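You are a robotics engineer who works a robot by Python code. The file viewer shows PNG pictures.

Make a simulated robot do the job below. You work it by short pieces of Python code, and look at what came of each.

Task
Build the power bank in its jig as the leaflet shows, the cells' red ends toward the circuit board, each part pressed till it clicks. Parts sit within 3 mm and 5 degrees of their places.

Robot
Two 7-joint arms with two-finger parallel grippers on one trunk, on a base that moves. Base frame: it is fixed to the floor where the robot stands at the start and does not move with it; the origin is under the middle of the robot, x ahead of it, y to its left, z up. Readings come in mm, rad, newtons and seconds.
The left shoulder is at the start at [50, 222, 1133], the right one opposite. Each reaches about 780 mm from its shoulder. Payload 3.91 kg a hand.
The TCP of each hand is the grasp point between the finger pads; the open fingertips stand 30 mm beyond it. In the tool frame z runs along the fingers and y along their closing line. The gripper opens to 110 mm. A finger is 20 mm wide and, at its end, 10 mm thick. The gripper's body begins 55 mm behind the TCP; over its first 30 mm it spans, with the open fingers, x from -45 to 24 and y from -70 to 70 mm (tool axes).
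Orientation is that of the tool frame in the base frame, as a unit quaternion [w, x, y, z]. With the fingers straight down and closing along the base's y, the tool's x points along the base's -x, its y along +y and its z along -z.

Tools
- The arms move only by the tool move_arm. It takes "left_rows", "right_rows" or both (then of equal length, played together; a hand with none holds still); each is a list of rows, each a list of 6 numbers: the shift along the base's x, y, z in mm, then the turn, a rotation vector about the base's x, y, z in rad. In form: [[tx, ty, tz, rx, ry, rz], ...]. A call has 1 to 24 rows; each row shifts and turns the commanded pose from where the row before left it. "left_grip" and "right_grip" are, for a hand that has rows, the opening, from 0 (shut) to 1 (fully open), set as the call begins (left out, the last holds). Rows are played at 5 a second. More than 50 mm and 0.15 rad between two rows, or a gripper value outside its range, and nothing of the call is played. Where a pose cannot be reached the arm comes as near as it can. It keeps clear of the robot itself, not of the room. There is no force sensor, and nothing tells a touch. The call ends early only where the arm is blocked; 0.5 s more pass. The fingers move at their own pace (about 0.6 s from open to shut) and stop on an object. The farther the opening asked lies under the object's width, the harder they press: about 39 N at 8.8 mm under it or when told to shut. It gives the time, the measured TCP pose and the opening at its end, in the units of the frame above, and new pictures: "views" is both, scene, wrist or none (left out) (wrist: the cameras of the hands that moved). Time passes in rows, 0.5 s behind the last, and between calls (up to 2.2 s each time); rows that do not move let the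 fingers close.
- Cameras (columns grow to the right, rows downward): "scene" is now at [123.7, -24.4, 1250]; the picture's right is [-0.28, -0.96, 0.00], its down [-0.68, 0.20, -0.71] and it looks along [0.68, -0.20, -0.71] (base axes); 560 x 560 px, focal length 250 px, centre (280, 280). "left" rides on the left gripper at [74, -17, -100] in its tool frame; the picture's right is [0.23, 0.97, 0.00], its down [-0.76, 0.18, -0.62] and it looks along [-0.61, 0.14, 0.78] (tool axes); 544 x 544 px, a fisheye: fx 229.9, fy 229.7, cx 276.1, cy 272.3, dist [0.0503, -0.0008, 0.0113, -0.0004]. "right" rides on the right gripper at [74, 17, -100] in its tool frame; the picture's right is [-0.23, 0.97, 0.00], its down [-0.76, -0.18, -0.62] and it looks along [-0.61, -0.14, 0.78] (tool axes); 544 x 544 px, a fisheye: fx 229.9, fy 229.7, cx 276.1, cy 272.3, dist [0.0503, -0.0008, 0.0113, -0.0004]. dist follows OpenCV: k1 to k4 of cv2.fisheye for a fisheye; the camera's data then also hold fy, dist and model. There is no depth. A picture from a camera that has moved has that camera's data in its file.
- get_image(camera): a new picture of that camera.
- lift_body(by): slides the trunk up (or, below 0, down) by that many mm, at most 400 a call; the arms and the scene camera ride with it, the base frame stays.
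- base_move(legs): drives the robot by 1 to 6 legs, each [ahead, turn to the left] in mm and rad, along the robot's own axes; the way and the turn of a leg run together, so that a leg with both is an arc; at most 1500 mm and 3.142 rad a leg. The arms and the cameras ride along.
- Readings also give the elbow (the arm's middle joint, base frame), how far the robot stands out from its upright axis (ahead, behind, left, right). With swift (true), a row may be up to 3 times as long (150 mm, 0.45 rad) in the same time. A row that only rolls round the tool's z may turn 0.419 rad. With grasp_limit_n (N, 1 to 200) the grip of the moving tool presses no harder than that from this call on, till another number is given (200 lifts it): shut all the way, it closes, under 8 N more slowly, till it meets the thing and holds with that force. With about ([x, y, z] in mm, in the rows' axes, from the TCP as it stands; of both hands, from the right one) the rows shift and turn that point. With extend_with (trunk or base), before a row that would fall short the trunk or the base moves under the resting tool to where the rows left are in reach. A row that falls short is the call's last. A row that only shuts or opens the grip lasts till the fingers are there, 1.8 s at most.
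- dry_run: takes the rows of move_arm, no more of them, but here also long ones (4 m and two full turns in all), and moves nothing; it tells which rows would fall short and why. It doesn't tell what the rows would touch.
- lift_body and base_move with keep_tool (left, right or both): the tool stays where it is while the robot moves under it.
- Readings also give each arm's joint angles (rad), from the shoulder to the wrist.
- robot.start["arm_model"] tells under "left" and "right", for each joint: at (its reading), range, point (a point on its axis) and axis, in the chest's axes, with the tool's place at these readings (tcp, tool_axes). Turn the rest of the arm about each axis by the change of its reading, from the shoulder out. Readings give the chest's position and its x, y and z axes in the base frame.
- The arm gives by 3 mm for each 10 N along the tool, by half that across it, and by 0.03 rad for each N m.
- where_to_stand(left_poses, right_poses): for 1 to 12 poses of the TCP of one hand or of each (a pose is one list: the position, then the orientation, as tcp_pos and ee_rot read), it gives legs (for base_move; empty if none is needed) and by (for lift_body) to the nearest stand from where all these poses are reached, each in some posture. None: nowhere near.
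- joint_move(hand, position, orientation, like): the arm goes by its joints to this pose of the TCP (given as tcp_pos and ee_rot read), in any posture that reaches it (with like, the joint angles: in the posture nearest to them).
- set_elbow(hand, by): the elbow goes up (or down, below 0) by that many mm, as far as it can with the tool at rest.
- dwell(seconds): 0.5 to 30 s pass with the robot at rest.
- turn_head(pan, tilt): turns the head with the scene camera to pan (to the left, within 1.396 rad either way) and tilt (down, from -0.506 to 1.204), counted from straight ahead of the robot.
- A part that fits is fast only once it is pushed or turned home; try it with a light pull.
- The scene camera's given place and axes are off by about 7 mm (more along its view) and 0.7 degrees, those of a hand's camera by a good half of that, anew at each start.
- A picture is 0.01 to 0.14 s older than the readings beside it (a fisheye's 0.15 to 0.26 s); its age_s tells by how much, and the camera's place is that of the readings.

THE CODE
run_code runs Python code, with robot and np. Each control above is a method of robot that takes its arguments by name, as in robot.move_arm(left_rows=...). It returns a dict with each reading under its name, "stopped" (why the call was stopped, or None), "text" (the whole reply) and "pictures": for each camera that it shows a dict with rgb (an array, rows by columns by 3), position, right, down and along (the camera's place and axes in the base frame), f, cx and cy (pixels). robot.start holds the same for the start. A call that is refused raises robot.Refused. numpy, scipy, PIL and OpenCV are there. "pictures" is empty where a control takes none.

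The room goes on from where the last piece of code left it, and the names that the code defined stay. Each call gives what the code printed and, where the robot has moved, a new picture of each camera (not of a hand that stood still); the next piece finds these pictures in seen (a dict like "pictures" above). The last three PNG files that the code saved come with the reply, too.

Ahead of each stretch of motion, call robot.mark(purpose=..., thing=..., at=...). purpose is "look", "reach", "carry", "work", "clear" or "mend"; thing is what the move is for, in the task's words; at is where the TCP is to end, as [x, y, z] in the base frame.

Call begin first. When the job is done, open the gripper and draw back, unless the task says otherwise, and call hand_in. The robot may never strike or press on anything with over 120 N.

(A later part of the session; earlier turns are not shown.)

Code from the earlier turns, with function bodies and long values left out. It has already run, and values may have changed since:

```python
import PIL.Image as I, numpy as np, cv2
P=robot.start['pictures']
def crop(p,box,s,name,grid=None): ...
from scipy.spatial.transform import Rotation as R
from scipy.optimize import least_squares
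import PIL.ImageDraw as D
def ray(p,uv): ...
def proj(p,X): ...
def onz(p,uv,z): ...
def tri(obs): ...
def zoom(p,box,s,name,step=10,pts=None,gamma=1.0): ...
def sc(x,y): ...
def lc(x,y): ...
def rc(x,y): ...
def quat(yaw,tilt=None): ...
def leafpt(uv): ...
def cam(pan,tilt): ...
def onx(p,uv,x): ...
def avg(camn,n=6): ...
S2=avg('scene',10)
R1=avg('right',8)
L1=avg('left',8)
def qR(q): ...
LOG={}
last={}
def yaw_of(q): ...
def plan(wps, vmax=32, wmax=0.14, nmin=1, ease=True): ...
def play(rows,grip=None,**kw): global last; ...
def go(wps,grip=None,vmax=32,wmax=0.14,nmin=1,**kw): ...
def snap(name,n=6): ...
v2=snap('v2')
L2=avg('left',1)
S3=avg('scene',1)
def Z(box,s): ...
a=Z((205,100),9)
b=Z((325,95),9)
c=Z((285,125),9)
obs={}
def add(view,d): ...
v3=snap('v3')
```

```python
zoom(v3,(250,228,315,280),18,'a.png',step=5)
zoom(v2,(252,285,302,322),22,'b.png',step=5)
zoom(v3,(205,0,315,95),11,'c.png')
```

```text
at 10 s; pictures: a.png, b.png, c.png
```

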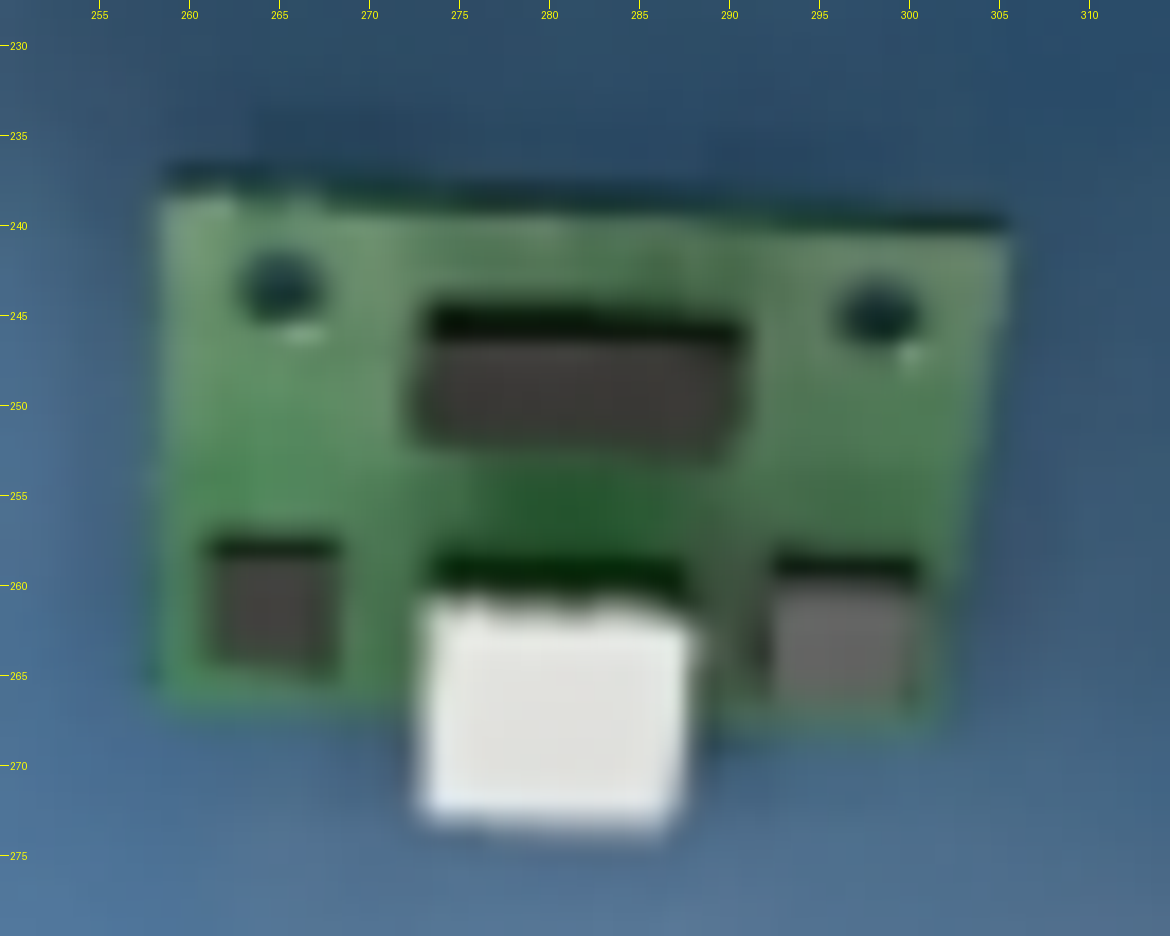

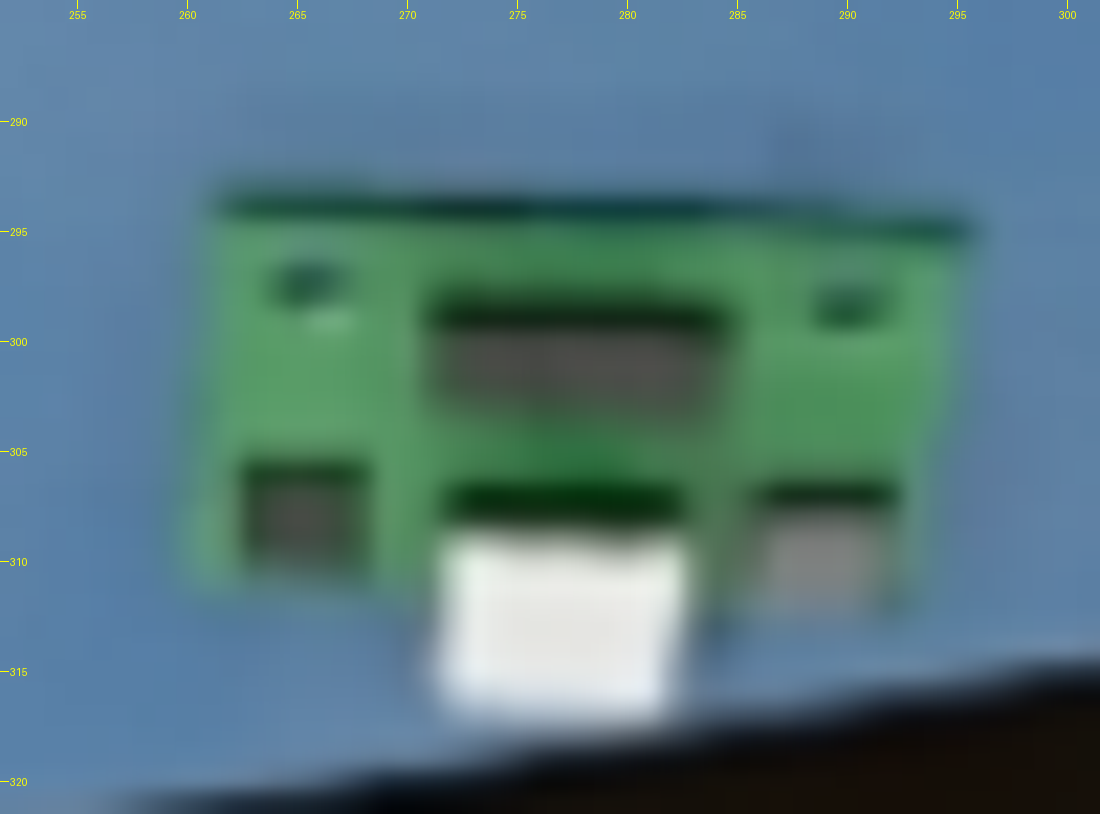

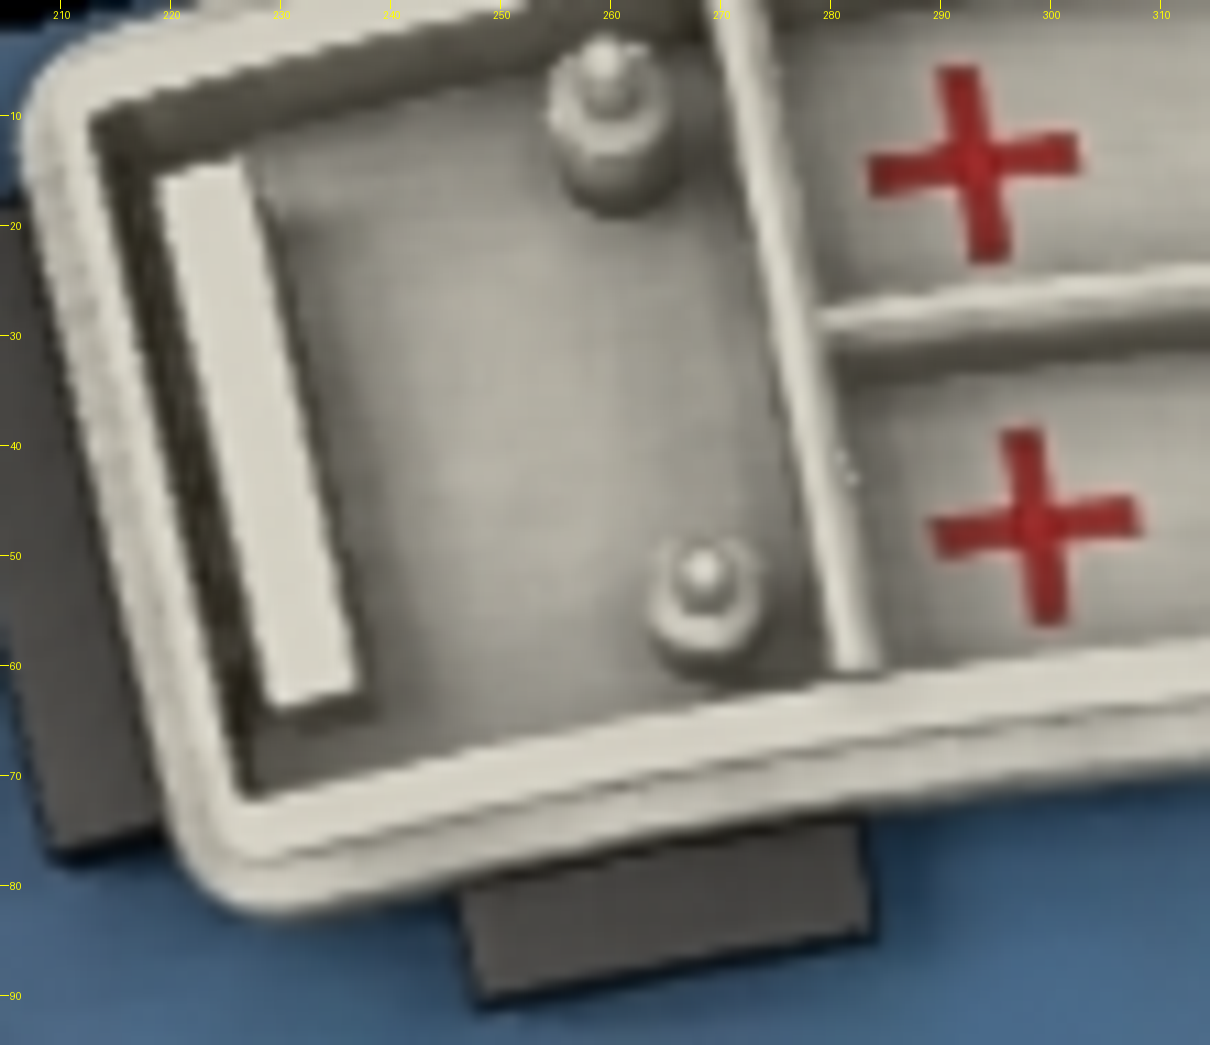

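```python
d=Z((250,228),18);e=Z((252,285),22);f=Z((205,0),11);g=Z((200,10),5.5)
add('v3',dict(hA=d(283,291),hB=d(879,314),bA=d(158,197),bB=d(1015,236),bC=d(940,738),bD=d(148,707),uA=d(425,598),uB=d(695,618),uC=d(680,838),uD=d(420,826),
  k1=d(272,606),k2=d(843,645),sock=d(577,398),
  pA=f(973,164),pB=f(1035,527),pD=g(1127,195),mB=g(913,187),pegA=f(603,58),pegB=f(703,568),l1=f(156,177),l2=f(243,158),l3=f(361,685),l4=f(271,711),
  j1=f(482,998),j2=f(873,932),j3=f(55,851),inA=f(88,118),inB=f(243,803)))
add('v2',dict(hA=e(311,289),hB=e(848,308),bA=e(205,222),bB=e(975,248),uA=e(443,533),uB=e(688,543),uC=e(668,725),uD=e(438,712),k1=e(303,528),k2=e(823,565),sock=e(571,375),
  j1=a(425,908),j2=a(668,866),j3=a(158,808),inA=a(165,361),inB=a(280,808)))
zoom(v3,(195,205,345,285),8,'a.png',gamma=0.6)
zoom(R1,(298,212,372,278),15,'b.png',step=5)
zoom(v3,(375,115,530,250),8,'c.png')
```

```text
at 10 s; pictures: a.png, b.png, c.png
```

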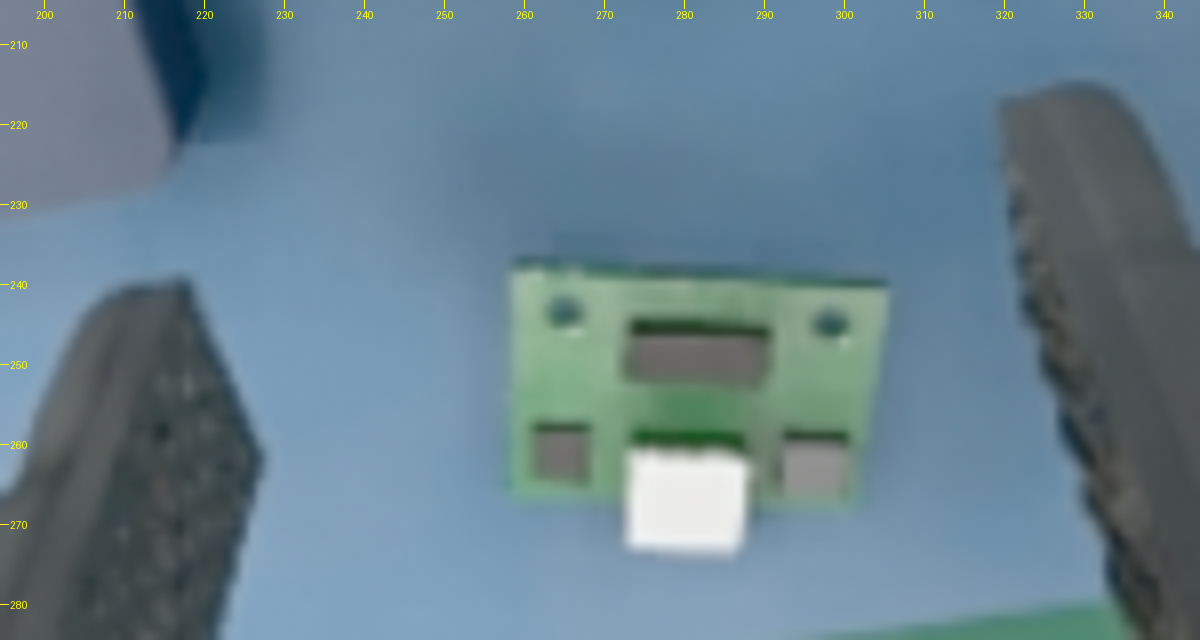

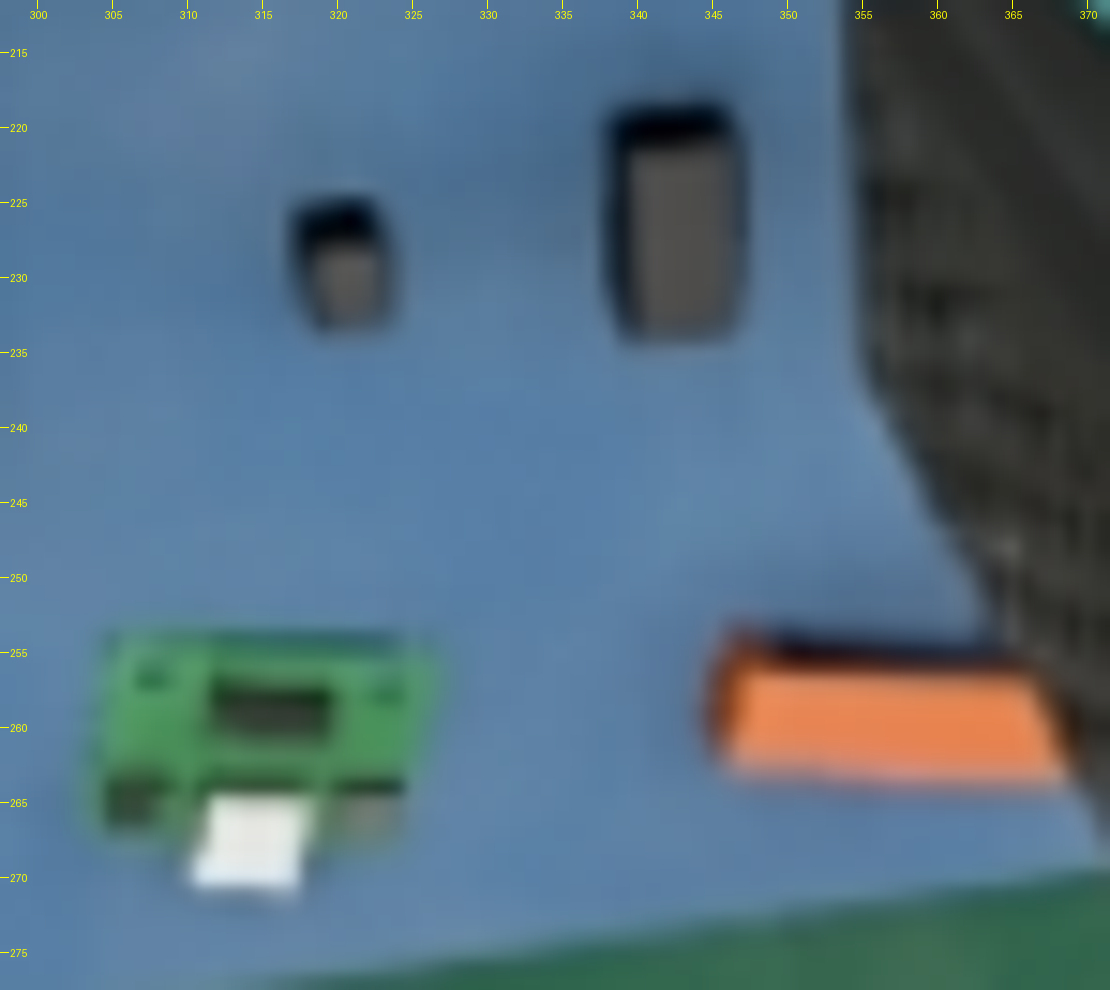

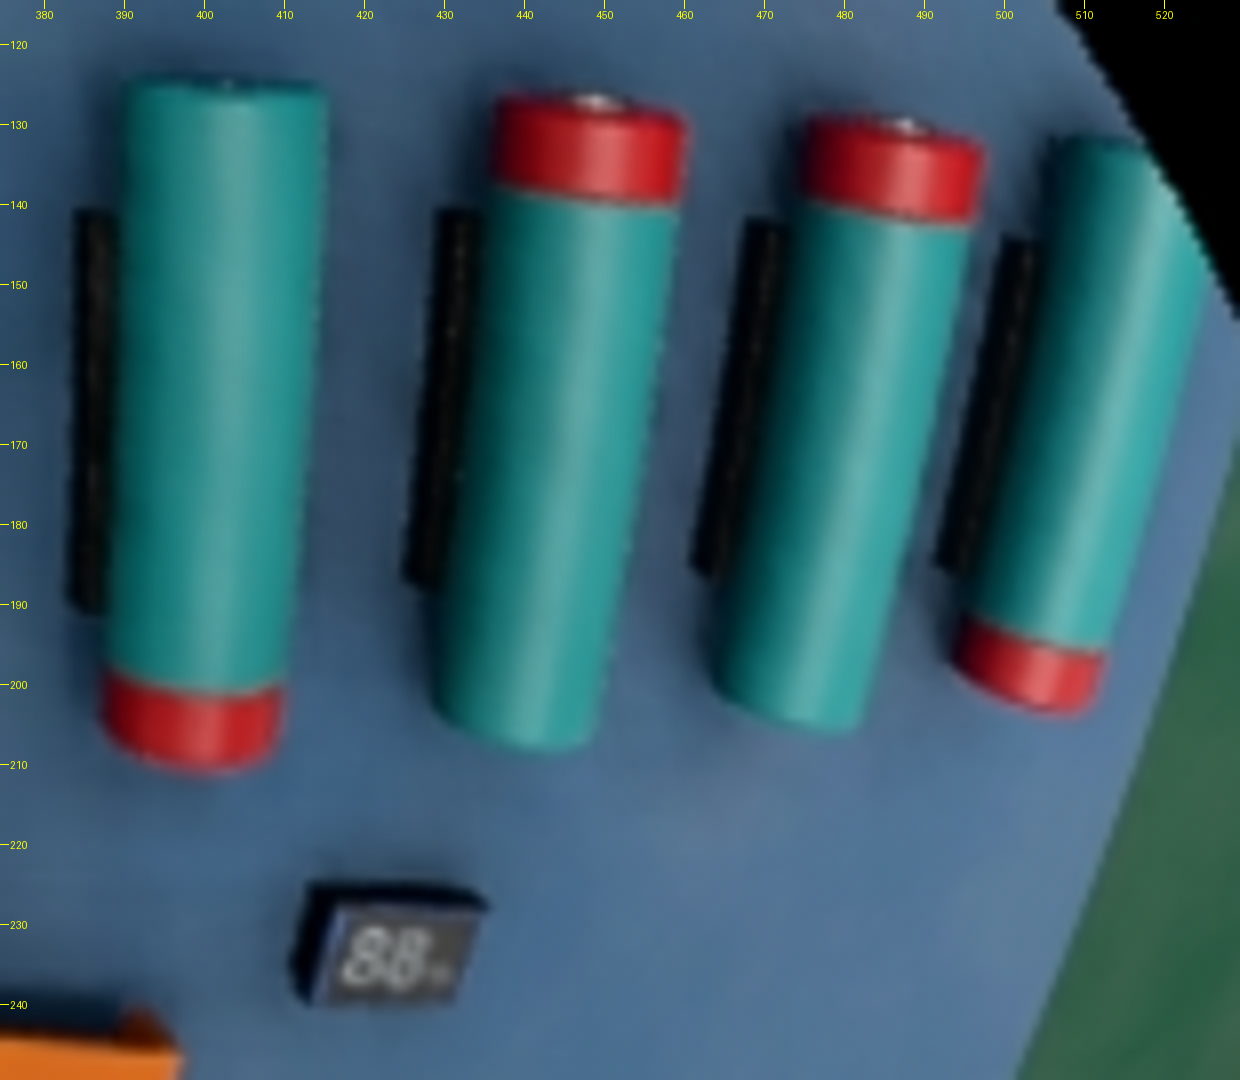

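```python
h=Z((195,205),8);i_=Z((298,212),15);j=Z((220,150),6);k_=Z((170,60),4)
add('v1',dict(uA=i_(208,793),uB=i_(315,796),uC=i_(298,892),uD=i_(188,887),sock=i_(272,722),sm=i_(350,288),bg=i_(682,243),j1=c(212,625),j2=c(354,606)))
add('v2',dict(sm=k_(442,804),bg=k_(595,785)))
add('v3',dict(sm=j(400,185),bg=j(704,141)))
# finger corners: (w, sx, sy, uv)
FING=[(109.9,1,-1,(188.7,246.5)),(109.9,-1,-1,(199.6,267.5)),(109.9,1,1,(353.8,210.9)),(109.9,-1,1,(355.2,235.6)),
      (65.3,1,-1,h(189,277)),(65.3,-1,-1,h(265,458)),(65.3,1,1,h(999,100))]
def CM(p):
    M=np.array([p['right'],p['down'],p['along']]); U,_,Vt=np.linalg.svd(M); return U@Vt
Ms=[CM(LOG[v])@qR(LOG[v]['q']) for v in LOG]+[CM(P['right'])@qR([0,0.001,1,0])]
Mn=R.from_matrix(Ms).mean().as_matrix(); print(Mn.round(4).tolist())
tn=np.array([73.0,16.4,-101.5])
INTR={k:v2[k] for k in('f','fy','cx','cy','dist','model')}
def mk(M,pos): 
    d=dict(INTR); d.update(right=M[0],down=M[1],along=M[2],position=pos); return d
def toolpose(p):
    Q=CM(p).T@Mn   # tool axes in base (columns)
    return np.array(p['position'])-Q@tn,Q
HE=np.zeros(6); VD={}
def toolcam(he=None):
    he=HE if he is None else he
    return mk(Mn@R.from_rotvec(he[3:]).as_matrix().T,tn+he[:3])
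def vpose(p,vd=None):
    t,Q=toolpose(p)
    if vd is not None: t=t+vd[:3]; Q=R.from_rotvec(vd[3:]).as_matrix()@Q
    return t,Q
def wcam(p,he=None,vd=None):
    t,Q=vpose(p,vd); c=toolcam(he); M=np.array([c['right'],c['down'],c['along']])@Q.T
    d=mk(M,t+Q@c['position']); d['rgb']=p['rgb']; return d
def V(name): return wcam(LOG[name],HE,VD.get(name))
LM={}
def BA(sp=0.25,sr=0.0008,verbose=True):
    global HE,VD,LM,FHW
    names=[k for k,o in obs.items() if len(o)>=2]; views=sorted({v for k in names for v in obs[k]})
    X0=np.array([LM[k] if k in LM else tri([(V(v),uv) for v,uv in obs[k].items()])[0] for k in names])
    x0=np.r_[HE,9.2,np.concatenate([VD.get(v,np.zeros(6)) for v in views]),X0.ravel()]
    idx={v:([i for i,k in enumerate(names) if v in obs[k]]) for v in views}
    uvs={v:np.array([obs[names[i]][v] for i in idx[v]]) for v in views}
    def res(x,parts=False):
        he=x[:6];hw=x[6];vd=x[7:7+6*len(views)].reshape(-1,6);X=x[7+6*len(views):].reshape(-1,3)
        out={}
        for n,v in enumerate(views): out[v]=(proj(wcam(LOG[v],he,vd[n]),X[idx[v]])-uvs[v])
        out['f']=proj(toolcam(he),[[sx*hw,sy*w/2,30] for w,sx,sy,uv in FING])-np.array([uv for *_,uv in FING])
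        if parts: return out
        return np.concatenate([o.ravel()/0.35 for o in out.values()]+[he[:3]/4,he[3:]/0.007,(vd[:,:3]/sp).ravel(),(vd[:,3:]/sr).ravel()])
    s=least_squares(res,x0,loss='soft_l1',x_scale='jac'); x=s.x
    HE=x[:6];FHW=x[6];VD.update({v:x[7+6*n:13+6*n] for n,v in enumerate(views)}); X=x[7+6*len(views):].reshape(-1,3); LM.update(dict(zip(names,X)))
    sd=np.sqrt(np.diag(np.linalg.inv(s.jac.T@s.jac)))
    print('HE',HE[:3],np.degrees(HE[3:]),'sd',sd[:3],np.degrees(sd[3:6]),'hw',round(FHW,2))
    o=res(x,True)
    for v in views: print(v,'rms',np.sqrt((o[v]**2).mean()).round(2),'vd',VD[v][:3],np.degrees(VD[v][3:]),[(names[i],e.round(1).tolist()) for i,e in zip(idx[v],o[v]) if np.abs(e).max()>0.8])
    print('fing',o['f'].round(1).tolist())
    if verbose:
        for n,k in enumerate(names): print(k,X[n],sd[7+6*len(views)+3*n:][:3])
BA()
for v in LOG: print(v,toolpose(LOG[v])[0]-LOG[v]['cmd'])
```

```text
[[-0.2252, 0.9743, 0.0005], [-0.7621, -0.1758, -0.6231], [-0.607, -0.1407, 0.7821]]
HE [0.54 2.67 4.3 ] [-0.76 -0.52  0.23] sd [0.37 0.34 0.35] [0.12 0.13 0.11] hw 9.19
v1 rms 0.26 vd [ 0.11 -0.    0.05] [-0.   -0.02  0.01] [('pegB', [0.7, 0.8])]
v2 rms 0.15 vd [-0.13  0.01 -0.18] [0.   0.01 0.  ] []
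v3 rms 0.11 vd [ 0.01 -0.    0.11] [ 0.    0.01 -0.02] []
fing [[-0.2, 0.2], [-0.1, 0.0], [0.1, -0.2], [0.0, 0.2], [0.2, 0.0], [0.3, -0.5], [-0.5, 0.1]]
pA [ 503.73 -220.54  806.53] [0.4  0.37 0.94]
pB [ 526.22 -222.03  806.85] [0.39 0.35 0.98]
pC [ 508.08 -149.03  809.33] [1.   2.16 5.25]
pD [ 530.65 -149.89  807.77] [0.44 0.56 1.06]
mA [ 506.11 -177.22  810.18] [0.84 1.29 4.55]
mB [ 528.95 -178.08  807.61] [0.41 0.46 1.01]
mC [ 510.61 -106.41  811.4 ] [0.97 2.71 4.39]
mD [ 532.25 -108.54  812.75] [1.78 3.58 5.88]
pegA [ 498.87 -239.99  820.78] [0.42 0.35 0.94]
pegB [ 528.12 -241.85  821.11] [0.4  0.32 1.14]
l1 [ 496.02 -264.36  815.54] [0.4  0.37 0.87]
l2 [ 496.56 -259.41  815.43] [0.39 0.38 0.87]
l3 [ 528.48 -261.21  816.77] [0.37 0.33 0.92]
l4 [ 528.36 -266.35  816.64] [0.37 0.35 0.93]
hA [ 665.92 -279.37  807.81] [1.46 0.57 2.11]
hB [ 673.45 -251.74  808.66] [1.54 0.4  2.09]
bA [ 659.06 -283.5   808.5 ] [1.33 0.6  2.02]
bB [ 670.78 -244.53  808.48] [1.46 0.39 2.03]
uA [ 682.79 -276.44  811.19] [1.57 0.51 1.98]
uB [ 687.47 -263.66  810.7 ] [1.82 0.46 2.17]
uC [ 698.81 -267.16  813.8 ] [1.91 0.49 2.17]
uD [ 696.39 -280.16  811.92] [2.1  0.64 2.47]
k1 [ 683.34 -284.54  808.57] [1.86 0.68 2.37]
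k2 [ 691.24 -256.83  810.53] [1.96 0.45 2.34]
sock [ 674.49 -266.97  809.11] [1.45 0.45 1.96]
j1 [ 547.23 -260.11  810.85] [0.39 0.39 1.05]
j2 [ 548.89 -236.92  810.36] [0.38 0.32 1.02]
j3 [ 530.87 -281.54  810.6 ] [0.39 0.45 1.06]
inA [ 491.18 -266.96  815.05] [0.42 0.38 0.96]
inB [ 532.73 -269.52  815.24] [0.37 0.36 1.01]
sm [ 614.12 -250.3   812.85] [0.68 0.39 1.42]
bg [ 615.42 -213.12  815.09] [0.69 0.47 1.38]
v1 [-0.44 -0.94 -0.35]
v2 [ 0.23 -0.11  1.39]
v3 [-0.73  0.34 -0.21]
at 10 s; pictures: none, as the robot has not moved
```

```python
from scipy.ndimage import map_coordinates
def ortho(p,z,c,size,s,name=None,yaw=0.0,pts=None,gamma=0.8,step=10,lines=None):
    # top view: picture up = +a axis (base x turned by yaw), picture left = +b axis
    wa,wb=size
    aa=np.arange(wa/2,-wa/2,-1/s)-.5/s; bb=np.arange(wb/2,-wb/2,-1/s)-.5/s
    A,B=np.meshgrid(aa,bb,indexing='ij'); cs,sn=np.cos(yaw),np.sin(yaw)
    X=np.stack([c[0]+A*cs-B*sn,c[1]+A*sn+B*cs,np.full(A.shape,z)],-1).reshape(-1,3)
    uv=proj(p,X); rgb=np.array(p['rgb'],float)
    o=np.stack([map_coordinates(rgb[...,k],[uv[:,1],uv[:,0]],order=3) for k in range(3)],-1).reshape(*A.shape,3)
    if name is None: return o
    im=I.fromarray((255*(o.clip(0,255)/255)**gamma).astype(np.uint8)); d=D.Draw(im)
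    def px(a,b): return ((wb/2-b)*s,(wa/2-a)*s)
    oa,ob=(c[0],c[1]) if yaw==0 else (0,0)
    for a in np.arange(np.ceil((oa-wa/2)/step)*step,oa+wa/2,step):
        y=px(a-oa,0)[1]; d.line([0,y,8,y],fill=(255,255,0)); d.text((10,y-5),'%g'%a,fill=(255,255,0))
        for b in np.arange(np.ceil((ob-wb/2)/step)*step,ob+wb/2,step):
            x=px(0,b-ob)[0]; d.line([x-2,y,x+2,y],fill=(255,255,0)); d.line([x,y-2,x,y+2],fill=(255,255,0))
    for b in np.arange(np.ceil((ob-wb/2)/step)*step,ob+wb/2,step):
        x=px(0,b-ob)[0]; d.line([x,0,x,8],fill=(255,255,0)); d.text((x-10,10),'%g'%b,fill=(255,255,0))
    def w2(q):
        q=np.array(q[:2])-np.array(c[:2]); return px(q[0]*cs+q[1]*sn,-q[0]*sn+q[1]*cs)
    for q in (pts if pts is not None else []):
        x,y=w2(q); d.ellipse([x-2,y-2,x+2,y+2],fill=(255,0,255))
    for l in (lines or []): d.line([w2(q) for q in l],fill=(255,0,255))
    im.save(name); return im
ortho(V('v3'),807,(640,-260),(160,220),5,'a.png')
ortho(V('v2'),815,(570,-210),(280,340),3.6,'b.png',step=20)
```

```text
at 10 s; pictures: a.png, b.png
```

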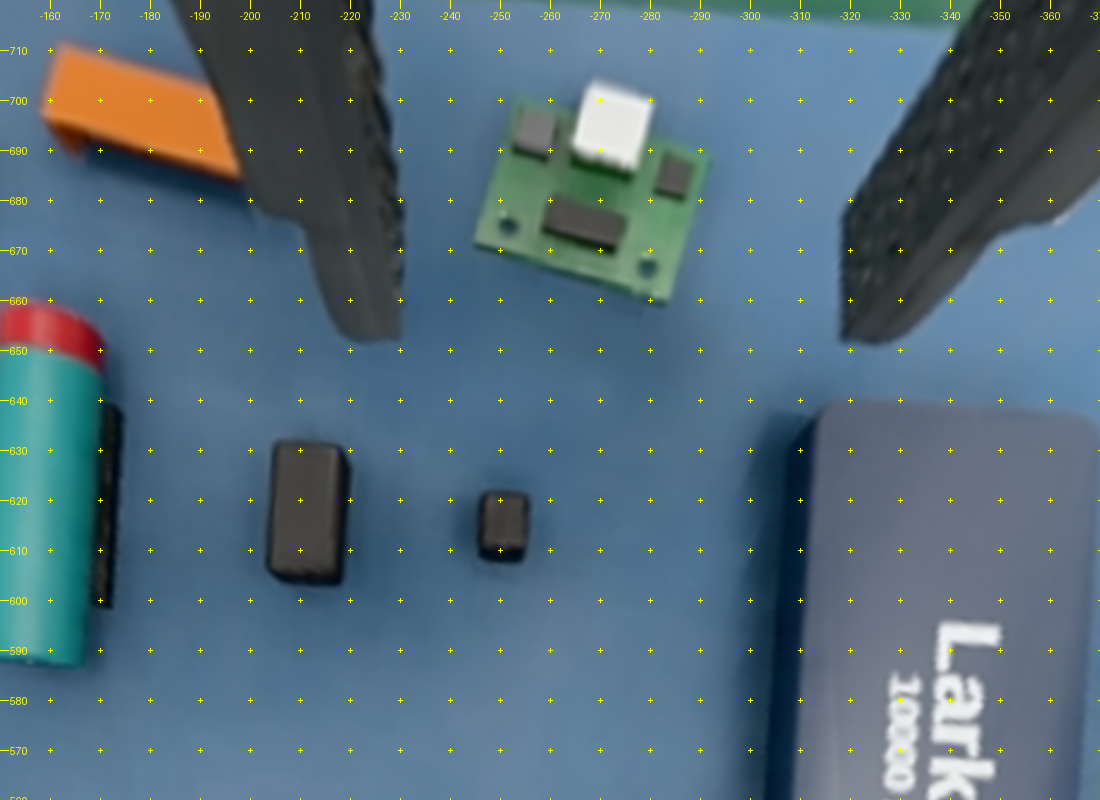

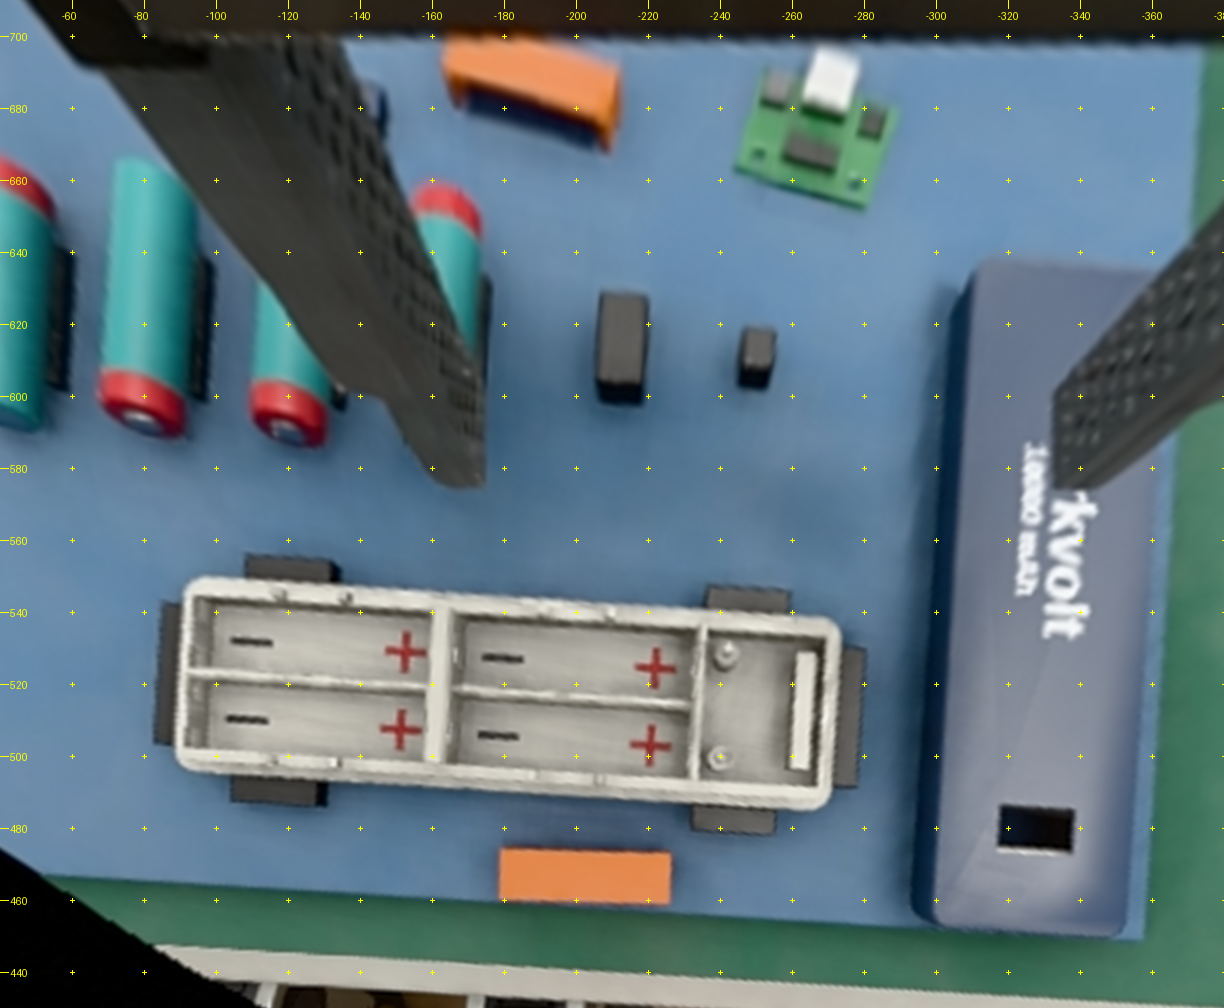

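```python
go([[679.5,-268,856,np.radians(-16)]],grip=0.48)
v4=snap('v4'); print(toolpose(v4)[0]-v4['cmd'])
zoom(v4,(225,170,335,260),11,'a.png',step=5)
ortho(V('v4'),807,(680,-268),(70,80),13,'b.png',step=5)
```

```text
t 11.1 cmd [ 679.5 -268.   856. ] -16.0 meas [ 676.5 -268.8  859. ] d [-3.  -0.8  3. ] yaw -14.82 zaxis [0.001, 0.0079] w 52.6 q [-1.171, 2.552, 0.59, 1.492, -1.068, 0.902, -2.327]
v4 cam in tool [  71.93   16.97 -101.29]
[-2.14 -0.77  2.67]
at 11 s; pictures: scene, right, a.png, b.png
```

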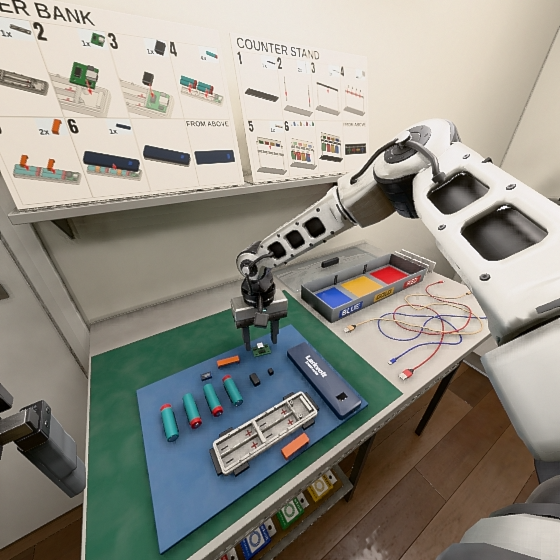

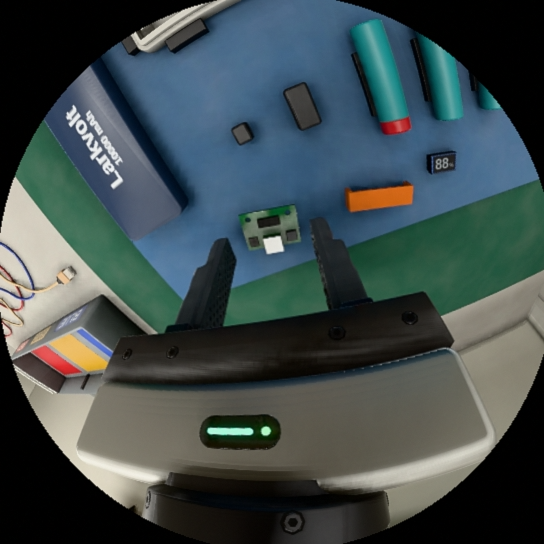

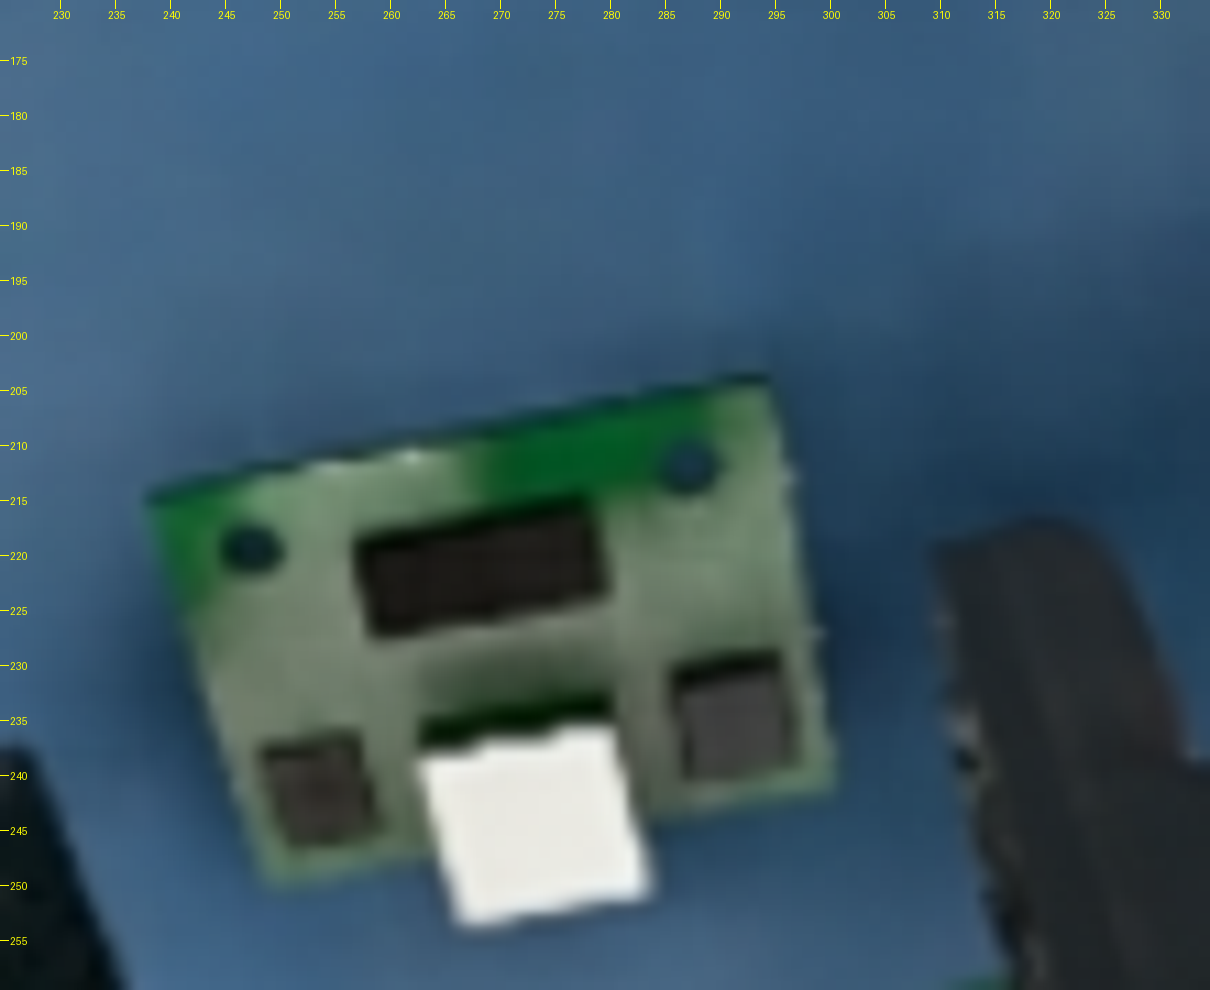

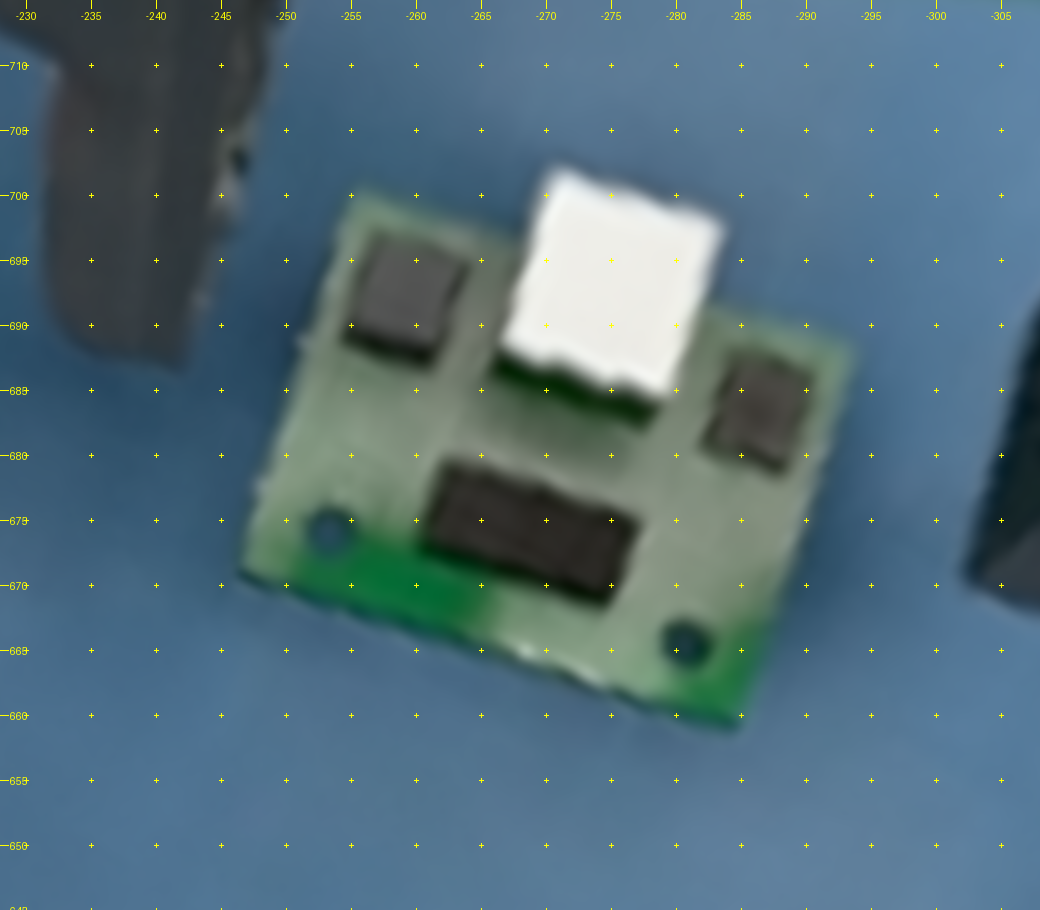

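```python
print(last['text'])
AM=robot.start['arm_model']['right']
def fk(q,chest,full=False):
    Rm=np.eye(3); t=np.zeros(3); pts=[]
    for i in range(7):
        ax=np.array(AM['axis'][i]); ax=ax/np.linalg.norm(ax); pt=np.array(AM['point'][i])
        pts.append(Rm@pt+t+chest)
        Ri=R.from_rotvec(ax*(q[i]-AM['at'][i])).as_matrix(); ti=pt-Ri@pt
        t=Rm@ti+t; Rm=Rm@Ri
    p=Rm@np.array(AM['tcp'])+t+chest; Q=Rm@np.array(AM['tool_axes']).T
    return (p,Q,pts) if full else (p,Q)
for v in ('v2','v3','v4'):
    p,Q=fk(LOG[v]['joints'],np.array(LOG[v]['chest'])); print(v,p,LOG[v]['tcp'],toolpose(LOG[v])[0],LOG[v]['chest'],LOG[v]['chestax'])
r=robot.get_image(camera='right'); print(r['pictures']['right']['position'],v4['position'])
r=robot.dry_run(right_rows=[[0,0,-22,0,0,0],[0,0,40,0,0,0],[-165,13,0,0,0,-1.36],[0,0,-30,0,0,0]]); print(r['text'])
```

```text
time_s: 11.1
left_tcp_pos: [469.6, 79.9, 1057.0]
left_ee_rot: [0.001, -0.001, 1.0, -0.001]
left_grip_width: 109.9
left_joint angles: [1.859, 0.569, -1.424, 2.21, -1.196, 1.663, -1.466]
left_elbow: [479.8, 367.4, 1212.6]
right_tcp_pos: [676.5, -268.8, 859.0]
right_ee_rot: [0.0, 0.129, 0.992, 0.004]
right_grip_width: 52.6
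right_joint angles: [-1.171, 2.552, 0.59, 1.492, -1.068, 0.902, -2.327]
right_elbow: [471.9, -377.6, 1220.5]
right hand out of reach, approached as far as the arm can: row 3 (row 3: joint 1, 2 at its end (1 is at the shoulder); short by 4.0 mm and 0.017 rad)
right joints allow a turn about the tool's z of: [5.236, -0.698]
trunk travel left (down, up): [-376.0, 106.0]
robot x, y, heading: [180.3, 4.2, 0.001]
stands out: [547.0, 293.0, 426.0, 452.0]
chest position: [180.7, -0.6, 1137.0]
chest axes: [[1.0, 0.0, 0.0], [0.0, 1.0, 0.0001], [0.0, -0.0001, 1.0]]
head pan, tilt: [-0.62, 0.552]
v2 [ 554.26 -245.49  901.3 ] [ 554.1 -245.4  900.1] [ 555.23 -245.11  901.39] [180.4, -0.6, 1134.2] [[1.0, 0.0, 0.0001], [0.0, 1.0, 0.0], [-0.0001, 0.0, 1.0]]
v3 [ 639.03 -268.2   880.73] [ 640.  -268.6  880. ] [ 639.27 -267.66  879.79] [180.4, -0.6, 1134.2] [[1.0, 0.0, 0.0], [0.0, 1.0, 0.0], [0.0, 0.0, 1.0]]
v4 [ 676.95 -269.28  860.09] [ 676.5 -268.8  859. ] [ 677.36 -268.77  858.67] [180.7, -0.6, 1137.0] [[1.0, 0.0, 0.0], [0.0, 1.0, 0.0001], [0.0, -0.0001, 1.0]]
[ 611.2 -234.8  960.5] [ 611.2 -234.8  960.5]
right hand would fall short: row 1 (row 1: joint 1, 2 at its end (1 is at the shoulder); short by 20.0 mm and 0.0 rad; another posture of the arm reaches the last pose; with extend_with the robot looks for a place from which the rows are in reach)
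at 11 s; pictures: scene
```

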